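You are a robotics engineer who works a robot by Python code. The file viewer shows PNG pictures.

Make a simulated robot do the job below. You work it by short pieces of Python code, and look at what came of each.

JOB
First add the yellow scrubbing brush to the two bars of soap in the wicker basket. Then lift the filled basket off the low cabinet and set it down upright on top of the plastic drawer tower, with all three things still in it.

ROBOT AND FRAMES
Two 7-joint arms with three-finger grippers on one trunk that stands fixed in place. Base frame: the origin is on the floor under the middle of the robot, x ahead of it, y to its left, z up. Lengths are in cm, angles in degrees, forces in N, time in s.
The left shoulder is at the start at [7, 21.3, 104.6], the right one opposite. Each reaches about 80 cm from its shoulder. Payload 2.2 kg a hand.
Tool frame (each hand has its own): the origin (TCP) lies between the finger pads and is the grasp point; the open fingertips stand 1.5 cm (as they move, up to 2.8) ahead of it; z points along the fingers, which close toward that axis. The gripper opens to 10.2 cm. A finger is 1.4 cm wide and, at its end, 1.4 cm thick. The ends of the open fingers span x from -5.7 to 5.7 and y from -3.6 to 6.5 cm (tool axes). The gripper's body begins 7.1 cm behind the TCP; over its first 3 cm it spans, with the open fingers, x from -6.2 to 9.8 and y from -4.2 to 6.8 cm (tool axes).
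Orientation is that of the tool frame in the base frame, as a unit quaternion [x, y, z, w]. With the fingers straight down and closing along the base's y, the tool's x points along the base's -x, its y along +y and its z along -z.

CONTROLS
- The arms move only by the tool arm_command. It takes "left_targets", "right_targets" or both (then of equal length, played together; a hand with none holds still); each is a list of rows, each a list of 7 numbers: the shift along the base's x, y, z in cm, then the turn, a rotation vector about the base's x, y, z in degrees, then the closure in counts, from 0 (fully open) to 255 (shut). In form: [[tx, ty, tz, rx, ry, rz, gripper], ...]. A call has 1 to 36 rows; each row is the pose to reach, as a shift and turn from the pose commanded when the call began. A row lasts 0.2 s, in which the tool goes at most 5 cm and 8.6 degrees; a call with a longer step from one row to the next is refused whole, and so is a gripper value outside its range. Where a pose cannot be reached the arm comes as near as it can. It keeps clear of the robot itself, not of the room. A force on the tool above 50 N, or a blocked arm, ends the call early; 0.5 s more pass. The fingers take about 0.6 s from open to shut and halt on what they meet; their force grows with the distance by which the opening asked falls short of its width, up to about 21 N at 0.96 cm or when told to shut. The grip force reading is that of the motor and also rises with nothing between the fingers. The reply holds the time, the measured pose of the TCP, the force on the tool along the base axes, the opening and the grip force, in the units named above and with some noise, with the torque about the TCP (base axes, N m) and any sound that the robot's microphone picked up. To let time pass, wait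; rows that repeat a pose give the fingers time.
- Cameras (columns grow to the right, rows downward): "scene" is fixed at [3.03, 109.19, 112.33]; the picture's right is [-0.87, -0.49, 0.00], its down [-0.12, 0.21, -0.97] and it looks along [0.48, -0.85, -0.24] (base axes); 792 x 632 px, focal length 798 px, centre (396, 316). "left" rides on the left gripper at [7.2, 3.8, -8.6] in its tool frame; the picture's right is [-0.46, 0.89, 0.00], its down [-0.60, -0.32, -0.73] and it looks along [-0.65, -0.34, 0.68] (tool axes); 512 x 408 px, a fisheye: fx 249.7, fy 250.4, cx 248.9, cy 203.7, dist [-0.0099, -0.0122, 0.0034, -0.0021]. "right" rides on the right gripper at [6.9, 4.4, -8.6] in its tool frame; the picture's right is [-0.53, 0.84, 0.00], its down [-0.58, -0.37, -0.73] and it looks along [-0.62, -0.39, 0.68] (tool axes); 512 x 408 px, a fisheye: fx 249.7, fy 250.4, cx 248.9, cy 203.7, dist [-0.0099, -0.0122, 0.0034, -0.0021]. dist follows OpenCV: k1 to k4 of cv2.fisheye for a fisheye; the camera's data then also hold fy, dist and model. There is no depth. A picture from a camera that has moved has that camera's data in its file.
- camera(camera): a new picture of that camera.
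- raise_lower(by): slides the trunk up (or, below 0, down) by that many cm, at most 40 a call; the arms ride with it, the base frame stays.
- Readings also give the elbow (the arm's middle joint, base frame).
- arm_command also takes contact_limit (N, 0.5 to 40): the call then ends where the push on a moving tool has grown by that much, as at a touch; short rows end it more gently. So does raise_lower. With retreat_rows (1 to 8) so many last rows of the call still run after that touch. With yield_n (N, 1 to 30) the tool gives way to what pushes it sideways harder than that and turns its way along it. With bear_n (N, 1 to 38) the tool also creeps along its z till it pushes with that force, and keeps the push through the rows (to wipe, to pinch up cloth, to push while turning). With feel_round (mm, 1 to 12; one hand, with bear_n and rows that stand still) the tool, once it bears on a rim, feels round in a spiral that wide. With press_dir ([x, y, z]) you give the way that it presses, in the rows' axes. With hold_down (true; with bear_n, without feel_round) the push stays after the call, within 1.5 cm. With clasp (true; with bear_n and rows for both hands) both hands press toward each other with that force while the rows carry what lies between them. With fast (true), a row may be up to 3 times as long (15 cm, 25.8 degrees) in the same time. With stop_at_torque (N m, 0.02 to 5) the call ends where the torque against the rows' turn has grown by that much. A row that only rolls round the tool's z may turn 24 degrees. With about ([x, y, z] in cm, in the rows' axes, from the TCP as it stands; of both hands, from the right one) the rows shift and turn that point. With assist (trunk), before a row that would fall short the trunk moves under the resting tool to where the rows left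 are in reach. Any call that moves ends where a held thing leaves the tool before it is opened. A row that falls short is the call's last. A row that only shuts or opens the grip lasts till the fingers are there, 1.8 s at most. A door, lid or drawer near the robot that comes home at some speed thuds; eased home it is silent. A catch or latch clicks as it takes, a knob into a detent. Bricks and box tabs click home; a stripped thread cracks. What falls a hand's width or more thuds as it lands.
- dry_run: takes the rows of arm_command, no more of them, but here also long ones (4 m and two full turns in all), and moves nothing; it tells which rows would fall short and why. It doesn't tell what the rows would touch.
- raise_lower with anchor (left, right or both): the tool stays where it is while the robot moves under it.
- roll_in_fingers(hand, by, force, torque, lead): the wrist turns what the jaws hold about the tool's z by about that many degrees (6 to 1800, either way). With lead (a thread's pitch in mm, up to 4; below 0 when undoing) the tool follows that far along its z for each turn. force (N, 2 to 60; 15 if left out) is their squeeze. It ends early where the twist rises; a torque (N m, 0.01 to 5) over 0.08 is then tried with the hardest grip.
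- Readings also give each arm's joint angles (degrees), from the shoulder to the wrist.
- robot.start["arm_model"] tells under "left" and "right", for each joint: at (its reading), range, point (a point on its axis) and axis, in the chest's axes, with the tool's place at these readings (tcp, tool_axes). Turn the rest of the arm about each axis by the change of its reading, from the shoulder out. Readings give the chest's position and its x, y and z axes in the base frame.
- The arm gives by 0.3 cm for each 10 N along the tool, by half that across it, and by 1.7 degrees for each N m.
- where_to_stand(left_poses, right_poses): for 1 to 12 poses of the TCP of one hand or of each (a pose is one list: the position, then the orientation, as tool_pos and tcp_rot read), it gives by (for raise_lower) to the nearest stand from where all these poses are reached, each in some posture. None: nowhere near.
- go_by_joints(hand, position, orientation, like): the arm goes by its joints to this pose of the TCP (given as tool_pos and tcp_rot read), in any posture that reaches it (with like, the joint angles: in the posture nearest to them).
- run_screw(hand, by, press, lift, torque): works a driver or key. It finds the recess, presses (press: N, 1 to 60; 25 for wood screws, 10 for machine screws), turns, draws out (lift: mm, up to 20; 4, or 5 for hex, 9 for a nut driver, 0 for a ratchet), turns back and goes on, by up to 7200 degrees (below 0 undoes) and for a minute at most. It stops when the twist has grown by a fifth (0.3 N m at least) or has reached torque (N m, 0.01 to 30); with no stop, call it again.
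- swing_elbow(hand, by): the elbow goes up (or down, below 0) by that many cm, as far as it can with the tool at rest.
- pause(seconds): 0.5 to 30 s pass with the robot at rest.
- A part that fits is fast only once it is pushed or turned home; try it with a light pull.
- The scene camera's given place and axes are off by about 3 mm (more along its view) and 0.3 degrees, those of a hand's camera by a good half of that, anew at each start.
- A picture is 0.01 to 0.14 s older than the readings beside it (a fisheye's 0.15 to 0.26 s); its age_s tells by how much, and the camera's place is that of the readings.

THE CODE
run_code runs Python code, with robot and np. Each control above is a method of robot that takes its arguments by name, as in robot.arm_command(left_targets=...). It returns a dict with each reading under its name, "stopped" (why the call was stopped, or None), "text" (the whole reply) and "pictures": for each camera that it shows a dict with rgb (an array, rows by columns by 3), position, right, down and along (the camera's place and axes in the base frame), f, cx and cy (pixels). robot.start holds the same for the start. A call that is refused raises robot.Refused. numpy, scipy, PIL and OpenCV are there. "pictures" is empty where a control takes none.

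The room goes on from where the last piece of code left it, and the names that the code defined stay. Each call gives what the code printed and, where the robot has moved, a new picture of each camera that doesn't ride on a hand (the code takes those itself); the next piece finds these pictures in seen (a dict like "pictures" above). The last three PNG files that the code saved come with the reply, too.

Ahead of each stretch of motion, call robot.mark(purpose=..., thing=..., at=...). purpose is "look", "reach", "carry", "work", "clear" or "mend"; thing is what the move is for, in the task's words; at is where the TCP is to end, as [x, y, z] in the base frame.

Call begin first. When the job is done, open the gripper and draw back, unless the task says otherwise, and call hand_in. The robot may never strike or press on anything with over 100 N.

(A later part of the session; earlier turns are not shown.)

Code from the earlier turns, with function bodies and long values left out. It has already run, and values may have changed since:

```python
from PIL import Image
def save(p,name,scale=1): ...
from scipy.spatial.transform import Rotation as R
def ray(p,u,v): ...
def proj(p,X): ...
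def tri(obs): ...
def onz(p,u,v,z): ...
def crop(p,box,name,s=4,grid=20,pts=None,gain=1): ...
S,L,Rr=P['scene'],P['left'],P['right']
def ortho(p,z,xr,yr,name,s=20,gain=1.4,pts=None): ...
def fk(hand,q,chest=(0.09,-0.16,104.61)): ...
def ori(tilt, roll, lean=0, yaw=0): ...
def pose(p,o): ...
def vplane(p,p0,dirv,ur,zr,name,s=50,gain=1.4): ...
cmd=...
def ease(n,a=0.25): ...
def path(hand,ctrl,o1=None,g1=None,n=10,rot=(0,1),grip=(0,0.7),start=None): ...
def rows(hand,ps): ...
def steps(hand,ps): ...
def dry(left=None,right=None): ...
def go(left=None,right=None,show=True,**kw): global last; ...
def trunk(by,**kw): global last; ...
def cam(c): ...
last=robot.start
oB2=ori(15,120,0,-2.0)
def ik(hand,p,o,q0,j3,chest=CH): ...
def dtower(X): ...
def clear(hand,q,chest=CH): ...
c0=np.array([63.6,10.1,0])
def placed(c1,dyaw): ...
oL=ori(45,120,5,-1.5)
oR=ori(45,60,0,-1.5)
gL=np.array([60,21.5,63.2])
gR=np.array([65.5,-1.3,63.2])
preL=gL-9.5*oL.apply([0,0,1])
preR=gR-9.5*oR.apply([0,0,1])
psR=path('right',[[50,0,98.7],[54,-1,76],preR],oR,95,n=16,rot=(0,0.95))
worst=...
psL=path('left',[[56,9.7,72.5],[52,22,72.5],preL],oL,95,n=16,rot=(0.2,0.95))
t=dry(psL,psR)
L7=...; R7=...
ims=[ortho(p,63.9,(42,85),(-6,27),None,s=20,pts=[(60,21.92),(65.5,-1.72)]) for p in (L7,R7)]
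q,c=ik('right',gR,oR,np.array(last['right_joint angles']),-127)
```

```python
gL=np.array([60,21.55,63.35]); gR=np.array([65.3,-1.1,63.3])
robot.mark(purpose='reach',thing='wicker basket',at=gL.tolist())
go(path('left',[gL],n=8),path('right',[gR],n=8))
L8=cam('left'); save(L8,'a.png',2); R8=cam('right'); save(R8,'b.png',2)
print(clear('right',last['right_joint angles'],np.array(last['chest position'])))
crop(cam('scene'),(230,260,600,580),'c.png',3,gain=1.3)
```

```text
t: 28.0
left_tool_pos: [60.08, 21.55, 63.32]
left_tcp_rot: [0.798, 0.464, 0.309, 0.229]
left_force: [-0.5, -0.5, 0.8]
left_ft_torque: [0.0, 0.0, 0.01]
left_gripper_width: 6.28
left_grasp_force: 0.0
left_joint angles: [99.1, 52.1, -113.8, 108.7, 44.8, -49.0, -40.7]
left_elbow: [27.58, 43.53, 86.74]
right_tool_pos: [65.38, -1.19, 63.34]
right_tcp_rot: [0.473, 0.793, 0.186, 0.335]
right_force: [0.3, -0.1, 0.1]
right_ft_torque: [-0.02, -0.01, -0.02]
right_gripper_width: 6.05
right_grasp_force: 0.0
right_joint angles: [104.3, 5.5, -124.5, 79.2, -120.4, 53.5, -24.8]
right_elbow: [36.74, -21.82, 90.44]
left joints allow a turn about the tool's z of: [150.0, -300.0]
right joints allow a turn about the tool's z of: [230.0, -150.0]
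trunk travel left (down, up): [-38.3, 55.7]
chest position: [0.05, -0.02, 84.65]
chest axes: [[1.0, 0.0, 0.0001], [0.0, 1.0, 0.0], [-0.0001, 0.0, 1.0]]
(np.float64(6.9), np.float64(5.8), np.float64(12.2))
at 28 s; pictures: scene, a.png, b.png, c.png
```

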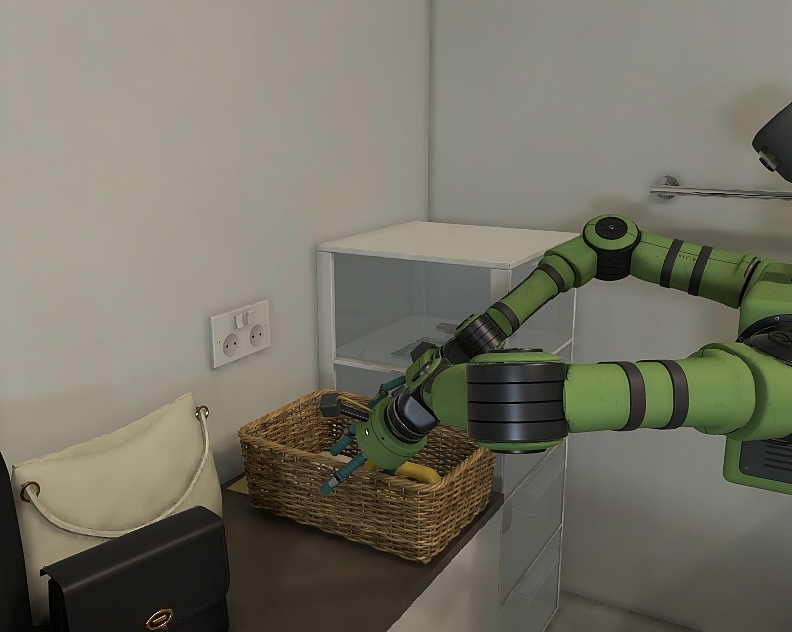

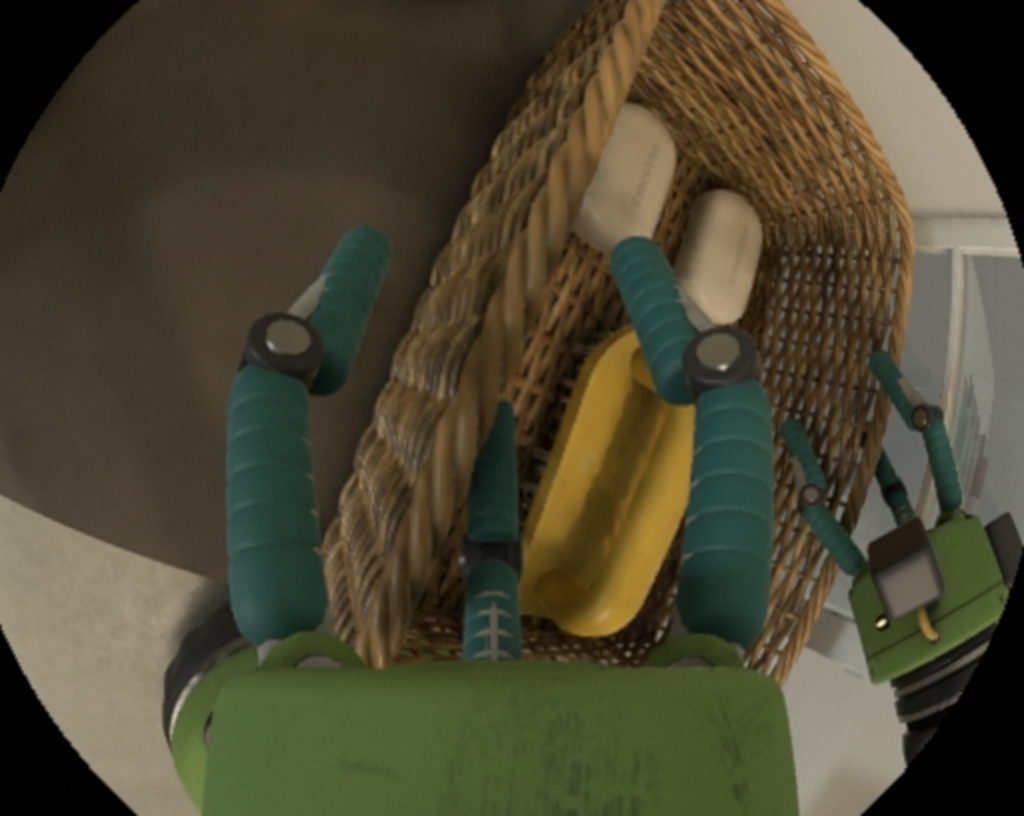

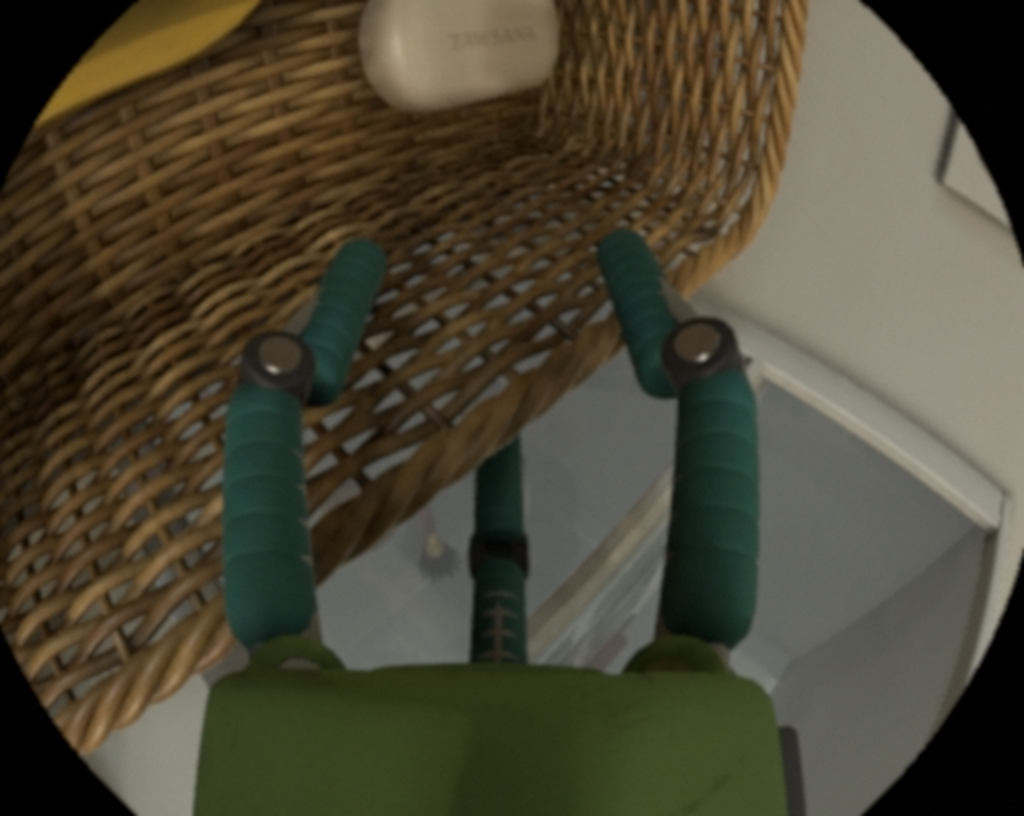

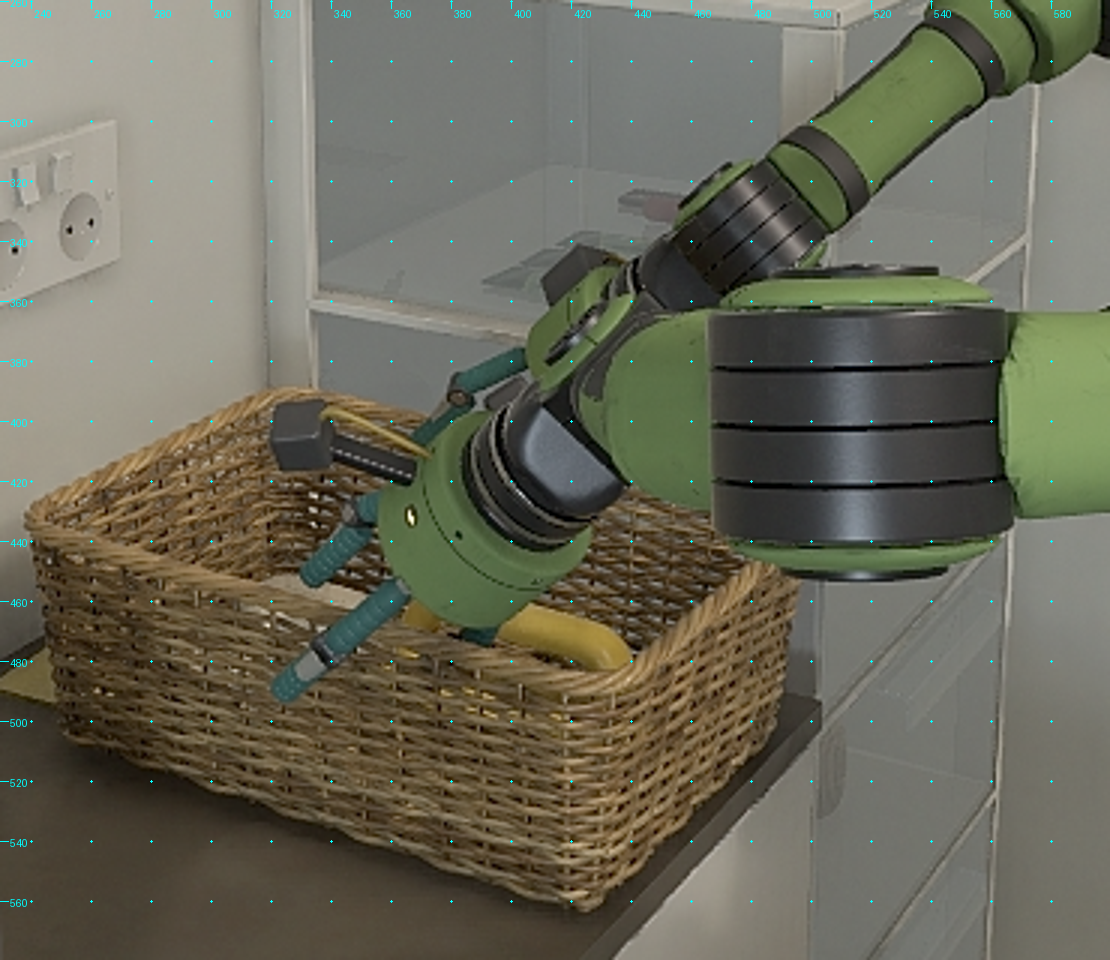

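```python
gs=(160,205,255)
go([[gL,oL,g] for g in gs],[[gR,oR,g] for g in gs])
L9=cam('left'); save(L9,'a.png',2); R9=cam('right'); save(R9,'b.png',2)
```

```text
t: 34.3
left_tool_pos: [59.99, 21.85, 63.29]
left_tcp_rot: [0.795, 0.47, 0.305, 0.232]
left_force: [-0.2, 4.3, -1.0]
left_mean force: [-0.44, 3.87, -0.07]
left_ft_torque: [-0.32, 0.05, -0.03]
left_gripper_width: 1.25
left_grasp_force: 21.2
left_joint angles: [99.0, 52.5, -113.7, 108.6, 45.3, -48.6, -40.7]
left_elbow: [27.51, 43.59, 86.85]
right_tool_pos: [65.26, -1.34, 63.27]
right_tcp_rot: [0.474, 0.794, 0.195, 0.327]
right_force: [-2.3, -5.8, 1.1]
right_mean force: [-1.53, -4.4, 0.53]
right_ft_torque: [0.79, 0.1, 0.38]
right_gripper_width: 1.56
right_grasp_force: 20.5
right_joint angles: [104.3, 6.7, -124.2, 80.1, -120.7, 52.2, -24.5]
right_elbow: [36.95, -22.47, 90.68]
left joints allow a turn about the tool's z of: [150.0, -300.0]
right joints allow a turn about the tool's z of: [230.0, -150.0]
trunk travel left (down, up): [-38.3, 55.7]
chest position: [0.04, -0.03, 84.65]
chest axes: [[1.0, 0.0, 0.0001], [0.0, 1.0, 0.0001], [-0.0001, -0.0001, 1.0]]
at 35 s; pictures: scene, a.png, b.png
```

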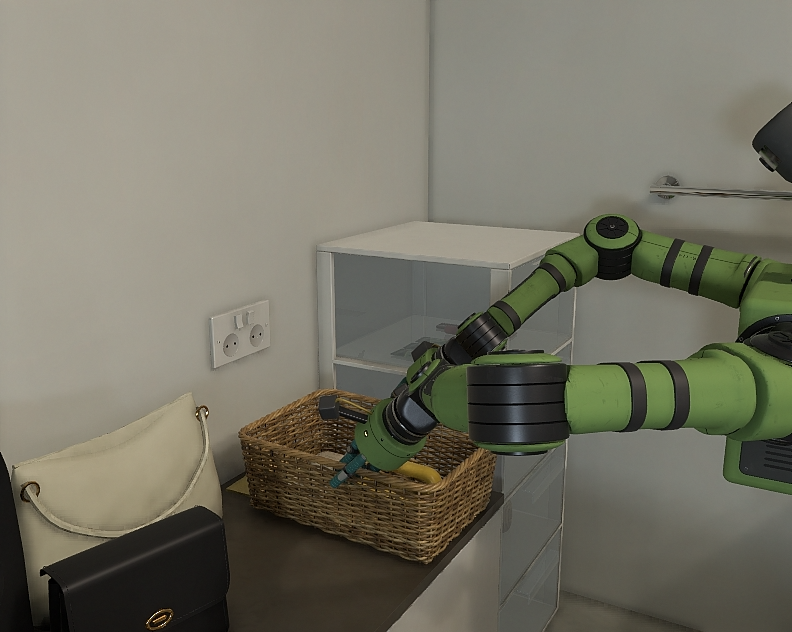

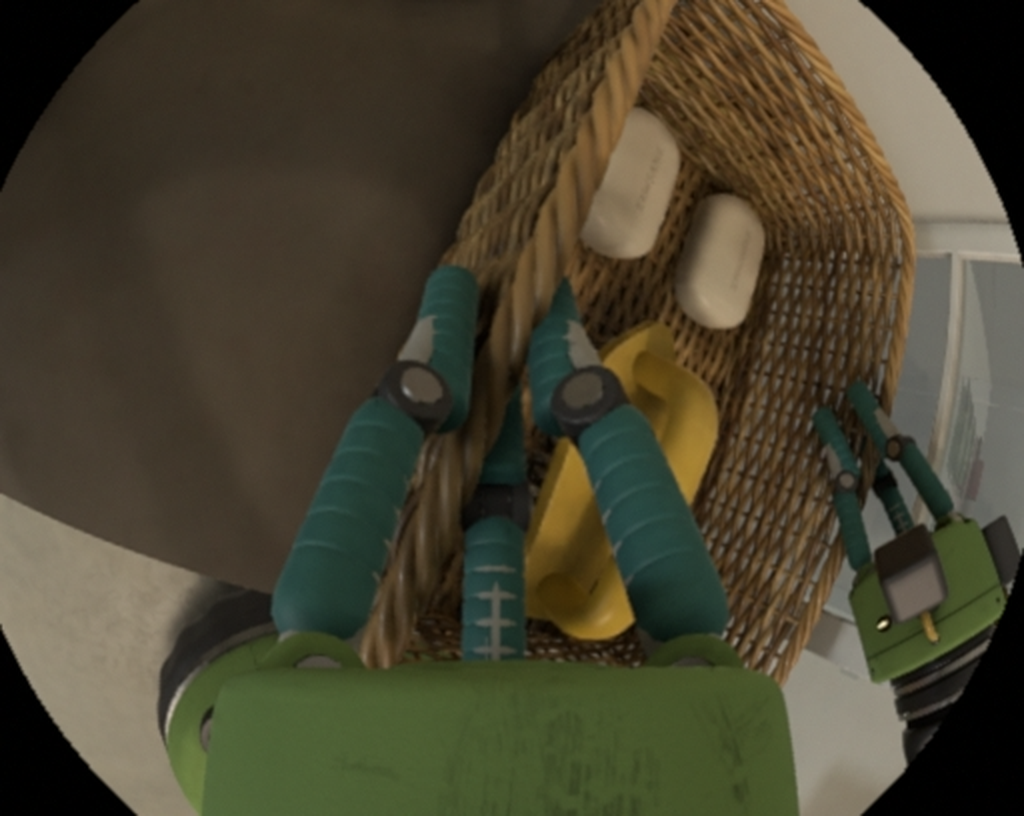

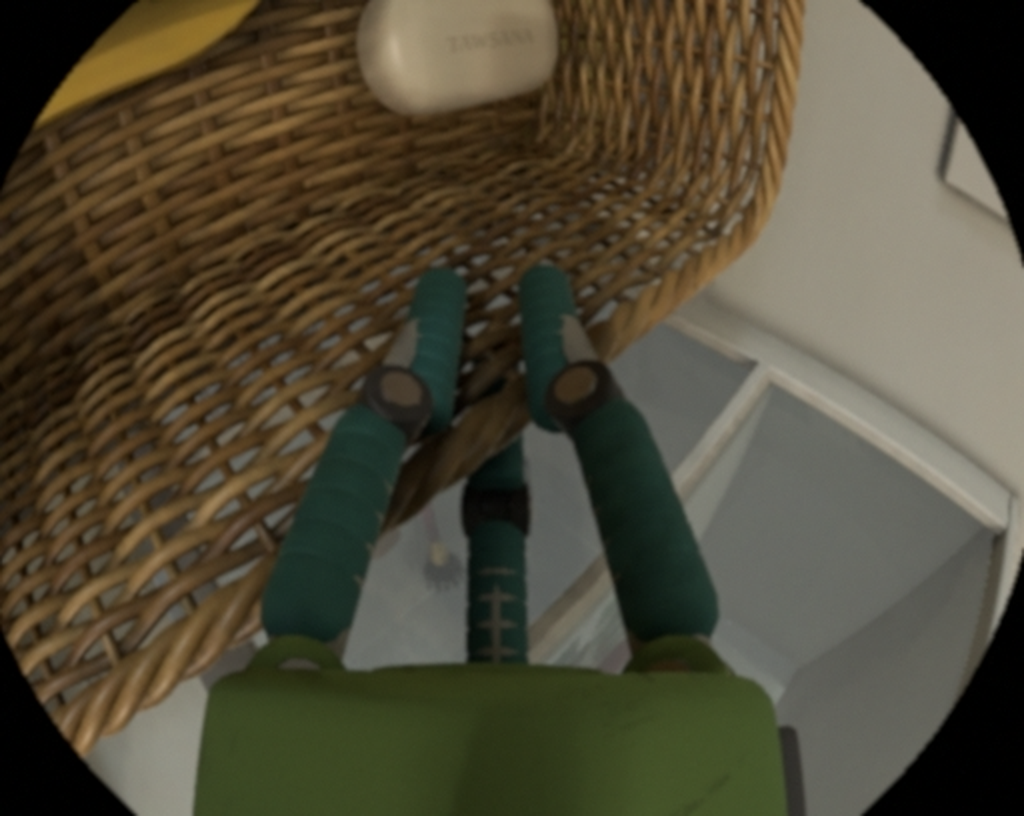

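```python
q=np.array(last['right_joint angles']); oRm=R.from_quat(last['right_tcp_rot'])
for dz in (0,2,4,8):
    print([clear('right',ik('right',np.array(last['right_tool_pos'])+[0,0,dz],oRm,q,j3)[0])[1] for j3 in (-124,-115)])
c1=np.array([68.4,-27.8,0]); shift=c1-c0
endL=gL+shift+[0,0,36.6]
robot.mark(purpose='carry',thing='wicker basket',at=endL.tolist())
go(path('left',[gL+[0,0.15,8]],n=8),path('right',[gR+[0,0,8]],n=8))
L10=cam('left'); save(L10,'a.png',2); R10=cam('right'); save(R10,'b.png',2)
print(clear('right',last['right_joint angles'],np.array(last['chest position'])))
```

```text
[np.float64(5.5), np.float64(5.1)]
[np.float64(5.6), np.float64(5.1)]
[np.float64(5.8), np.float64(5.2)]
[np.float64(6.5), np.float64(5.6)]
t: 37.1
left_tool_pos: [59.99, 21.93, 69.99]
left_tcp_rot: [0.796, 0.473, 0.296, 0.235]
left_force: [1.0, 1.7, 0.2]
left_ft_torque: [-0.32, 0.15, 0.0]
left_gripper_width: 1.25
left_grasp_force: 20.9
left_joint angles: [108.5, 53.8, -112.3, 109.6, 59.0, -52.2, -48.6]
left_elbow: [26.32, 44.29, 89.73]
right_tool_pos: [65.3, -1.32, 70.3]
right_tcp_rot: [0.474, 0.796, 0.202, 0.316]
right_force: [-1.5, -1.9, -2.5]
right_ft_torque: [0.66, 0.15, 0.24]
right_gripper_width: 1.3
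right_grasp_force: 20.5
right_joint angles: [111.2, 9.8, -119.2, 81.8, -111.5, 54.9, -33.3]
right_elbow: [35.44, -24.07, 93.99]
left joints allow a turn about the tool's z of: [140.0, -310.0]
right joints allow a turn about the tool's z of: [240.0, -140.0]
trunk travel left (down, up): [-38.4, 55.6]
chest position: [0.17, 0.03, 84.57]
chest axes: [[1.0, 0.0, -0.0013], [0.0, 1.0, -0.0001], [0.0013, 0.0001, 1.0]]
stopped in row 7 (left hand): the held thing left the tool; the commanded pose is now the measured one
(np.float64(6.3), np.float64(5.4), np.float64(11.6))
at 38 s; pictures: scene, a.png, b.png
```

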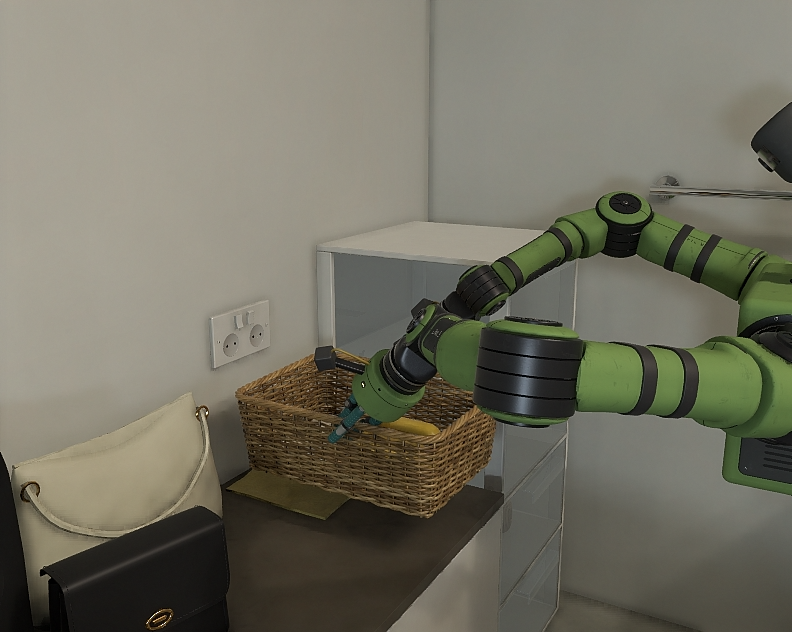

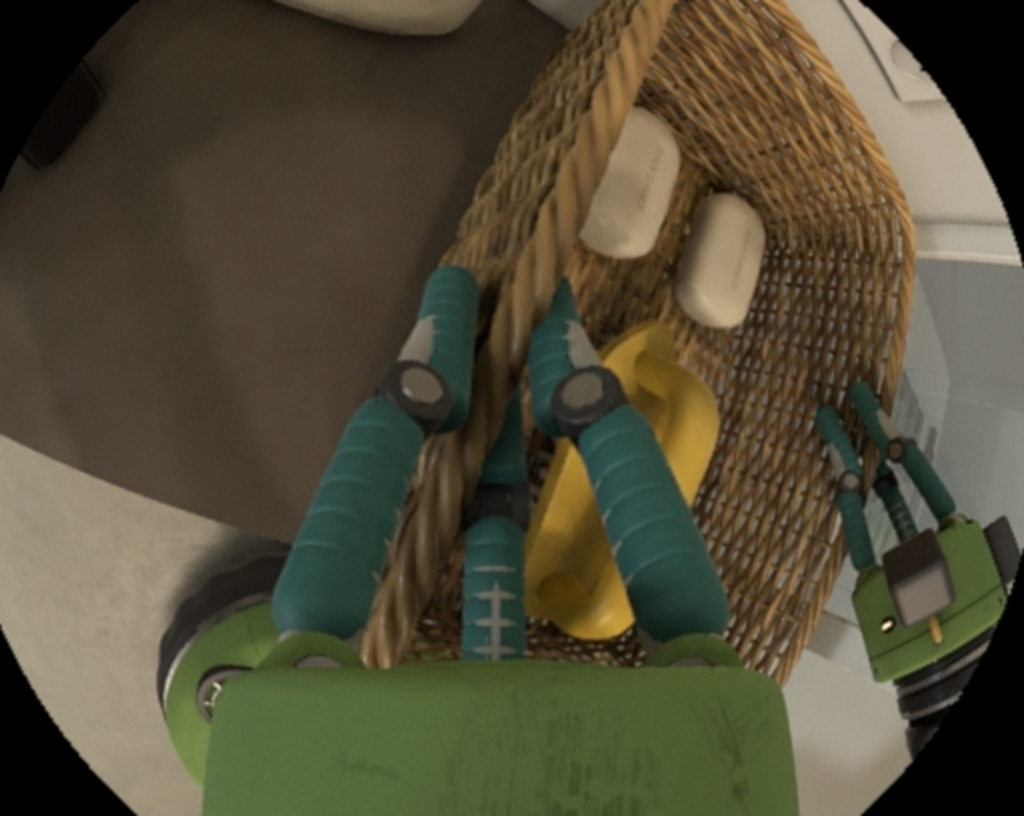

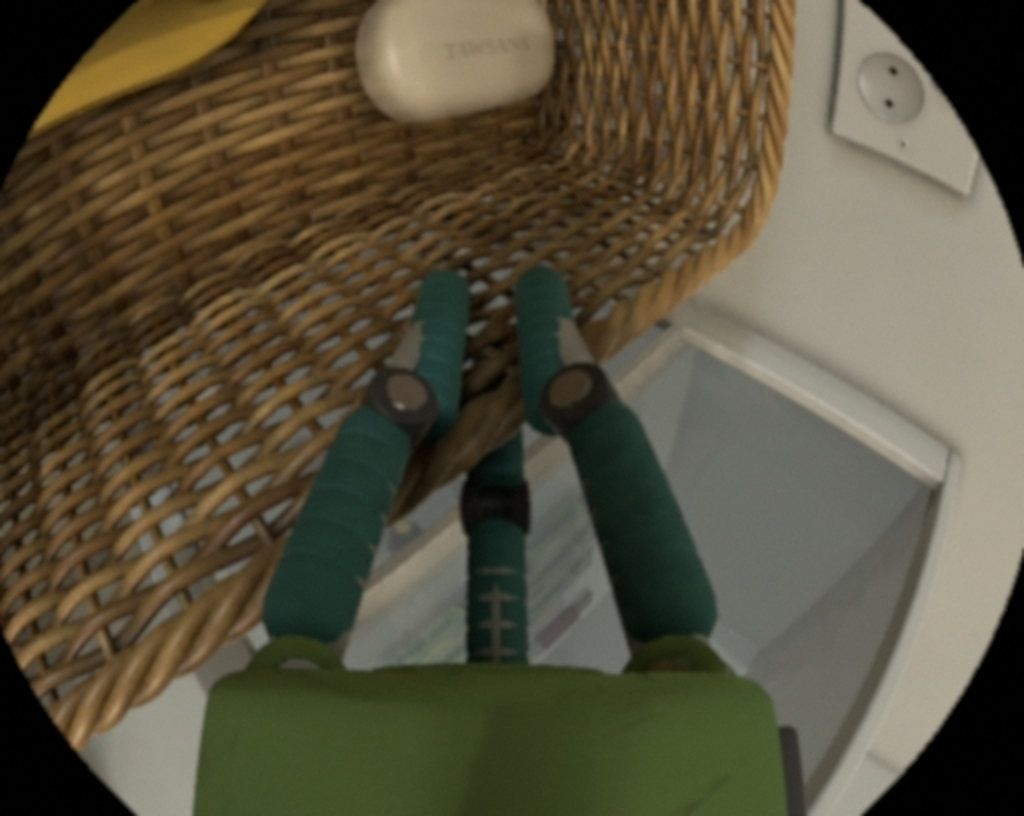

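```python
r=robot.pause(seconds=0.5); print(r['text']); last=r
L11=cam('left'); R11=cam('right')
Image.fromarray(np.vstack([np.hstack([L10['rgb'],L11['rgb']]),np.hstack([R10['rgb'],R11['rgb']])])).save('a.png')
print(clear('right',last['right_joint angles'],np.array(last['chest position'])))
for h,o in (('left',oL),('right',oR)): print((R.from_quat(r[h+'_tcp_rot'])*o.inv()).as_rotvec(degrees=True))
```

```text
t: 40.1
left_tool_pos: [60.08, 21.87, 70.13]
left_tcp_rot: [0.796, 0.473, 0.296, 0.236]
left_force: [0.5, 2.8, 0.0]
left_mean force: [0.19, 2.1, 0.36]
left_ft_torque: [-0.27, 0.13, 0.05]
left_gripper_width: 1.25
left_grasp_force: 20.4
left_joint angles: [108.5, 53.7, -112.2, 109.4, 59.0, -52.1, -48.8]
left_elbow: [26.32, 44.29, 89.73]
right_tool_pos: [65.35, -1.31, 70.33]
right_tcp_rot: [0.474, 0.796, 0.202, 0.316]
right_force: [-0.1, -1.8, -2.5]
right_mean force: [-0.7, -2.73, -2.0]
right_ft_torque: [0.68, 0.11, 0.29]
right_gripper_width: 1.3
right_grasp_force: 20.8
right_joint angles: [111.2, 9.8, -119.2, 81.8, -111.7, 54.8, -33.2]
right_elbow: [35.44, -24.07, 93.99]
trunk travel left (down, up): [-38.4, 55.6]
chest position: [0.16, 0.04, 84.57]
chest axes: [[1.0, 0.0, -0.0012], [0.0, 1.0, -0.0002], [0.0012, 0.0002, 1.0]]
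(np.float64(6.3), np.float64(5.4), np.float64(11.6))
[-1.47  0.93  0.22]
[2.35 0.93 0.92]
at 40 s; pictures: scene, a.png
```

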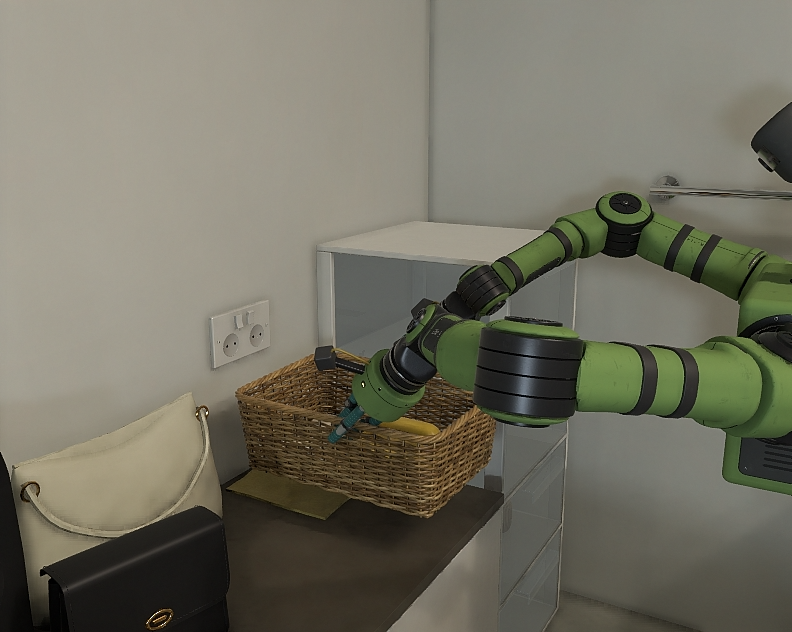

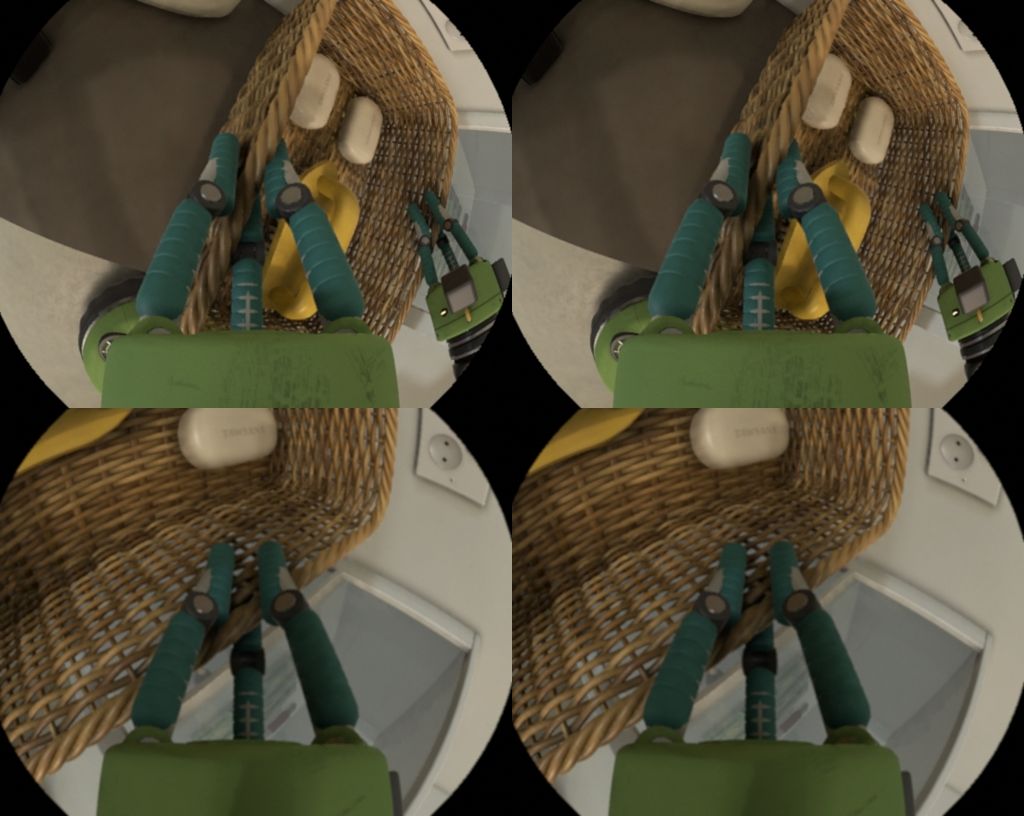

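```python
robot.mark(purpose='carry',thing='wicker basket',at=endL.tolist())
r=trunk(34)
L12=cam('left'); R12=cam('right')
Image.fromarray(np.vstack([np.hstack([L11['rgb'],L12['rgb']]),np.hstack([R11['rgb'],R12['rgb']])])).save('a.png')
```

```text
t: 45.1
left_tool_pos: [60.15, 21.79, 104.22]
left_tcp_rot: [0.795, 0.474, 0.296, 0.235]
left_force: [1.2, 1.9, -5.4]
left_ft_torque: [-0.2, 0.15, 0.03]
left_gripper_width: 1.25
left_grasp_force: 20.7
left_joint angles: [108.6, 53.7, -112.1, 109.4, 59.1, -52.3, -48.8]
left_elbow: [26.38, 44.13, 124.03]
right_tool_pos: [65.39, -1.28, 104.36]
right_tcp_rot: [0.474, 0.796, 0.204, 0.315]
right_force: [-1.3, -1.9, -2.2]
right_ft_torque: [0.77, 0.16, 0.28]
right_gripper_width: 1.3
right_grasp_force: 20.7
right_joint angles: [111.3, 9.8, -119.4, 81.8, -111.5, 54.4, -33.1]
right_elbow: [35.49, -23.79, 128.21]
trunk travel left (down, up): [-72.4, 21.6]
chest position: [0.19, 0.02, 118.59]
chest axes: [[1.0, 0.0, -0.0012], [0.0, 1.0, -0.0002], [0.0012, 0.0002, 1.0]]
at 45 s; pictures: scene, a.png
```

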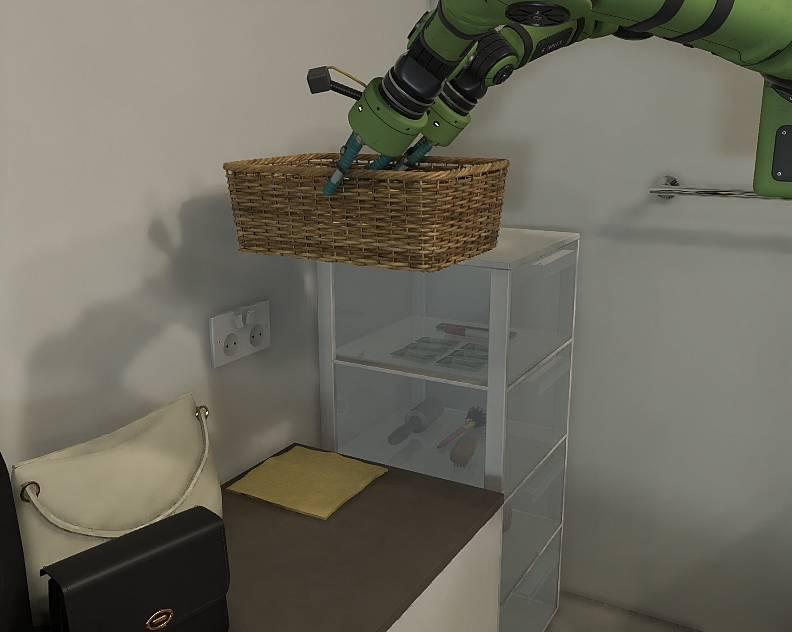

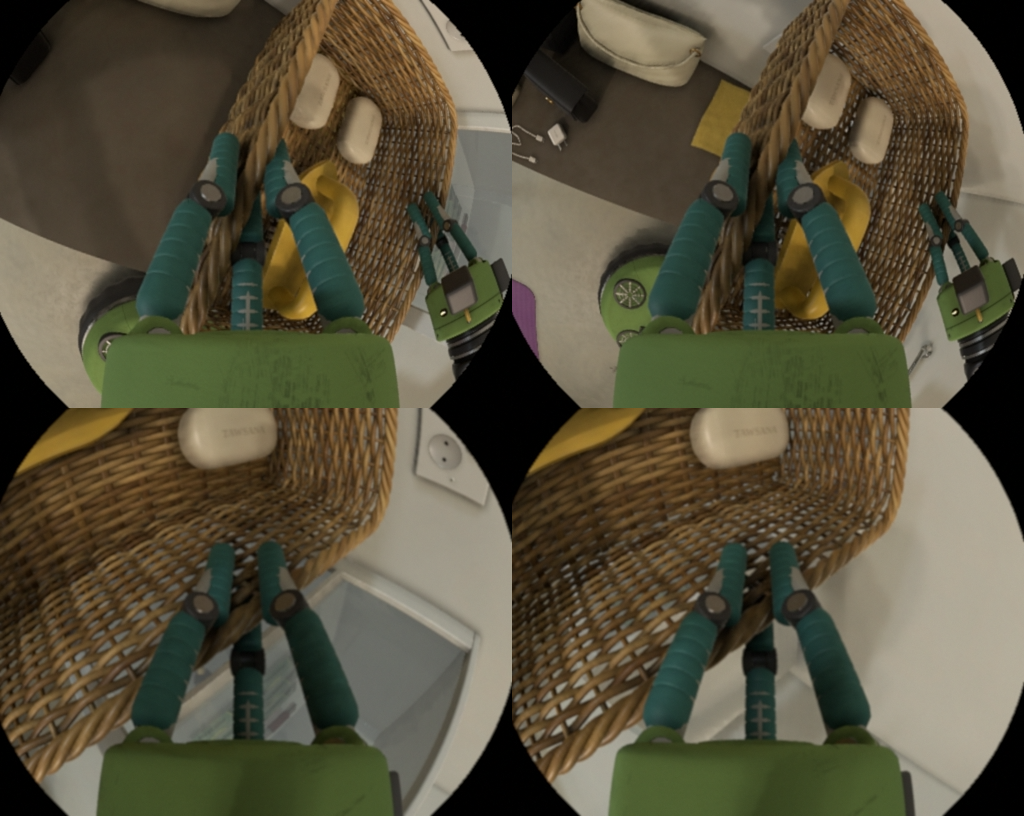

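```python
def ony(p,u,v,y):
    o,d=ray(p,u,v); return (o+d*(y-o[1])/d[1]).round(2)
print('bottom before',ony(S,425,563,20.3),'now',ony(S,428,272,20.3),ony(S,239,250,19.3),'tower',ony(S,509,263.5,-13.45))
mid=(cmd['left'][0]+cmd['right'][0])/2; Rp=R.from_euler('y',-0.6,degrees=True)
pp={}
for h in cmd:
    p0=cmd[h][0]; pe=Rp.apply(p0-mid)+mid+shift
    relax=R.from_rotvec([1.0,0,0.4] if h=='right' else [-0.3,0,0],degrees=True)
    pp[h]=path(h,[p0+(pe-p0)*0.8,pe,pe-[0,0,2.3]],relax*Rp*cmd[h][1],n=20)
    print(h,cmd[h][0],steps(h,pp[h]))
ext={h:pp[h]+[[pp[h][-1][0]-[0,0,3.2],pp[h][-1][1],255]] for h in pp}
t=dry(ext['left'],ext['right']); print(t)
if t.startswith('every') and ony(S,239,250,19.3)[2]>91.5:
    robot.mark(purpose='carry',thing='wicker basket',at=endL.tolist())
    go(pp['left'],pp['right'])
    L13=cam('left'); save(L13,'a.png',2); R13=cam('right'); save(R13,'b.png',2)
    crop(cam('scene'),(300,100,600,300),'c.png',4,gain=1.2)
```

```text
bottom before [48.43 20.3  51.87] now [48.41 20.3  93.15] [80.1  19.3  93.28] tower [ 50.62 -13.45  88.72]
left [ 59.99  21.93 104.01] (np.float64(2.58), np.float64(0.04))
right [ 65.3   -1.32 104.32] (np.float64(2.58), np.float64(0.08))
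every row is in reach
t: 51.7
left_tool_pos: [64.78, -16.1, 102.02]
left_tcp_rot: [0.793, 0.473, 0.301, 0.239]
left_force: [0.5, 1.6, -5.7]
left_ft_torque: [-0.15, 0.23, 0.06]
left_gripper_width: 1.25
left_grasp_force: 21.0
left_joint angles: [94.3, -17.6, -102.7, 47.4, 60.2, -61.2, -40.6]
left_elbow: [34.87, 9.61, 120.02]
right_tool_pos: [70.1, -39.24, 102.07]
right_tcp_rot: [0.475, 0.793, 0.212, 0.317]
right_force: [0.6, -1.4, -2.3]
right_ft_torque: [0.5, 0.06, 0.08]
right_gripper_width: 1.29
right_grasp_force: 20.5
right_joint angles: [103.6, 51.3, -117.2, 67.5, -88.0, 34.3, -98.1]
right_elbow: [27.73, -43.42, 122.32]
left joints allow a turn about the tool's z of: [130.0, -230.0]
right joints allow a turn about the tool's z of: [270.0, -70.0]
trunk travel left (down, up): [-72.4, 21.6]
chest position: [0.2, -0.0, 118.65]
chest axes: [[1.0, 0.0, -0.0011], [0.0, 1.0, 0.0005], [0.0011, -0.0005, 1.0]]
at 53 s; pictures: scene, a.png, b.png, c.png
```

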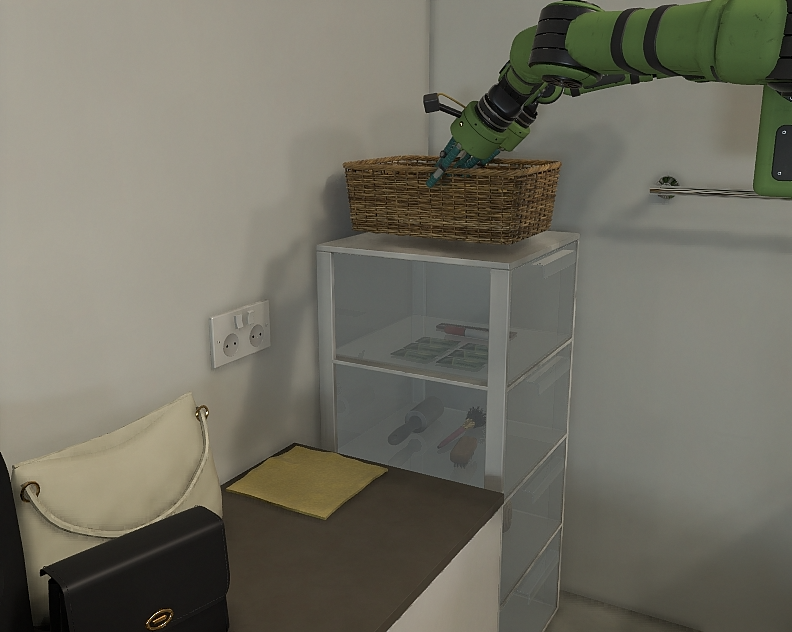

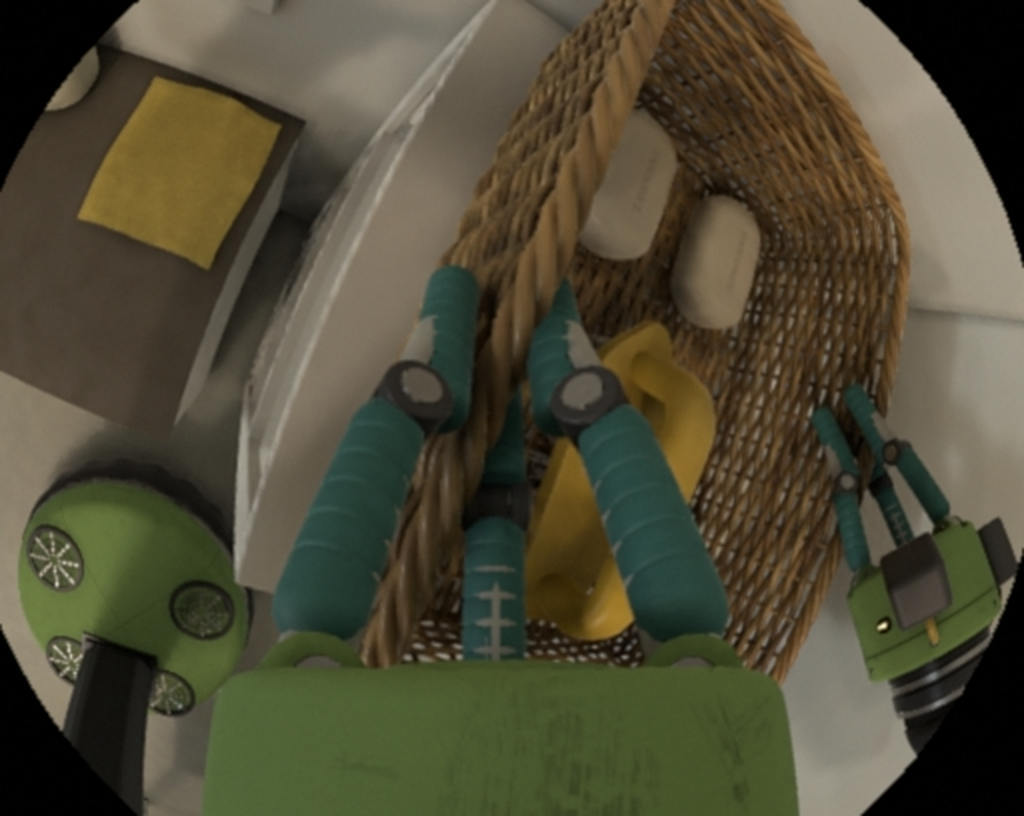

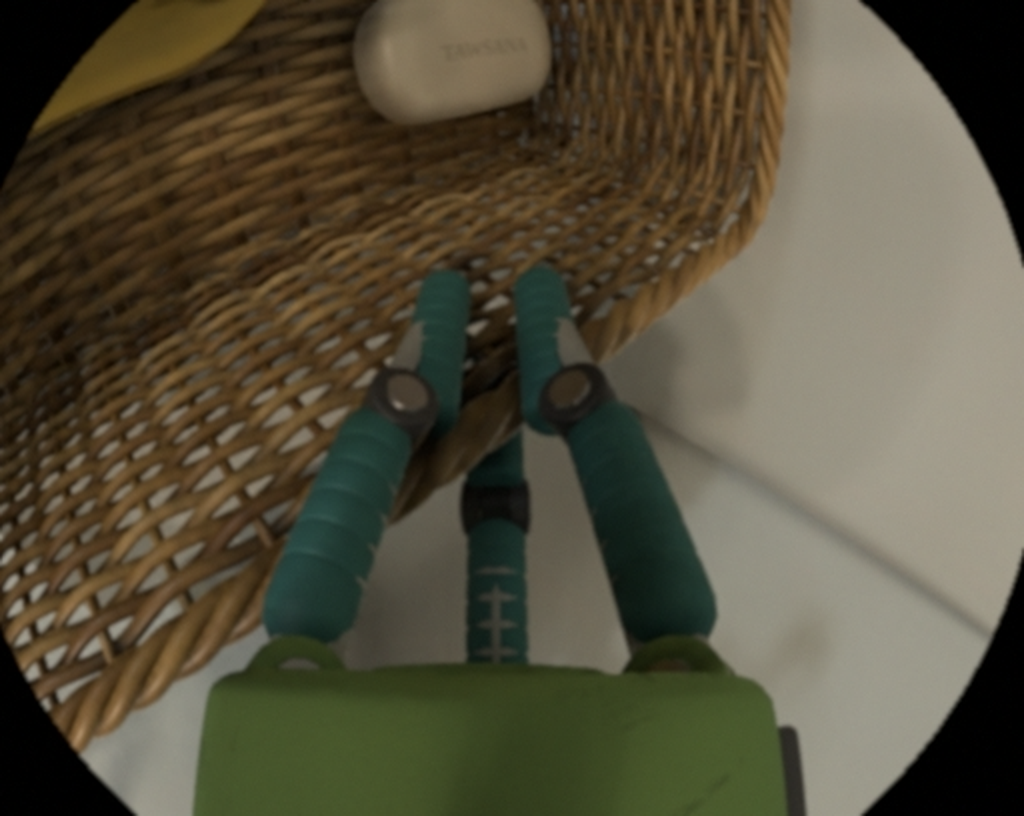

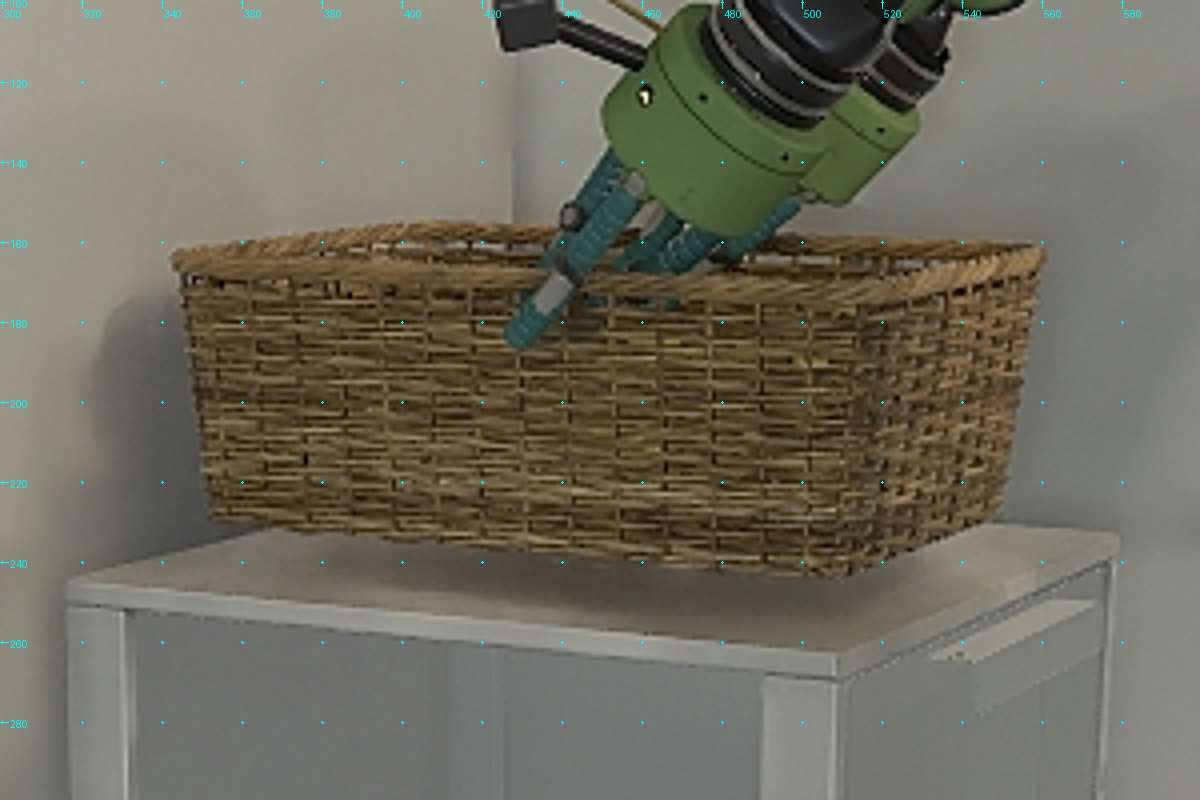

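```python
dzs=[0.4,0.9,1.3,1.65,1.95,2.2,2.45,2.7,2.95,3.2]
dn={h:[[cmd[h][0]-[0,0,d],cmd[h][1],255] for d in dzs] for h in cmd}
keep={h:cmd[h][1] for h in cmd}
go(dn['left'],dn['right'],contact_limit=5)
crop(cam('scene'),(300,100,600,300),'c.png',4,gain=1.2)
```

```text
t: 57.0
left_tool_pos: [64.92, -16.09, 99.91]
left_tcp_rot: [0.791, 0.473, 0.305, 0.239]
left_force: [0.4, 3.0, -3.0]
left_ft_torque: [-0.04, -0.04, 0.1]
left_gripper_width: 1.25
left_grasp_force: 20.8
left_joint angles: [93.3, -18.6, -106.9, 46.4, 60.8, -58.4, -38.3]
left_elbow: [34.76, 9.07, 119.35]
right_tool_pos: [70.26, -39.42, 99.91]
right_tcp_rot: [0.475, 0.792, 0.214, 0.317]
right_force: [-0.8, -3.2, -1.5]
right_ft_torque: [0.38, 0.1, 0.05]
right_gripper_width: 1.29
right_grasp_force: 21.0
right_joint angles: [101.8, 50.5, -119.3, 66.4, -86.8, 30.8, -98.1]
right_elbow: [27.99, -42.71, 121.55]
left joints allow a turn about the tool's z of: [130.0, -230.0]
right joints allow a turn about the tool's z of: [270.0, -70.0]
trunk travel left (down, up): [-72.3, 21.7]
chest position: [0.05, -0.07, 118.62]
chest axes: [[1.0, 0.0, -0.0009], [0.0, 1.0, 0.0004], [0.0009, -0.0004, 1.0]]
stopped in row 9 (left hand): the force on the tool changed by as much as was asked; the commanded pose now lies on the row's line, as far along as the tool got
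at 57 s; pictures: scene, c.png
```

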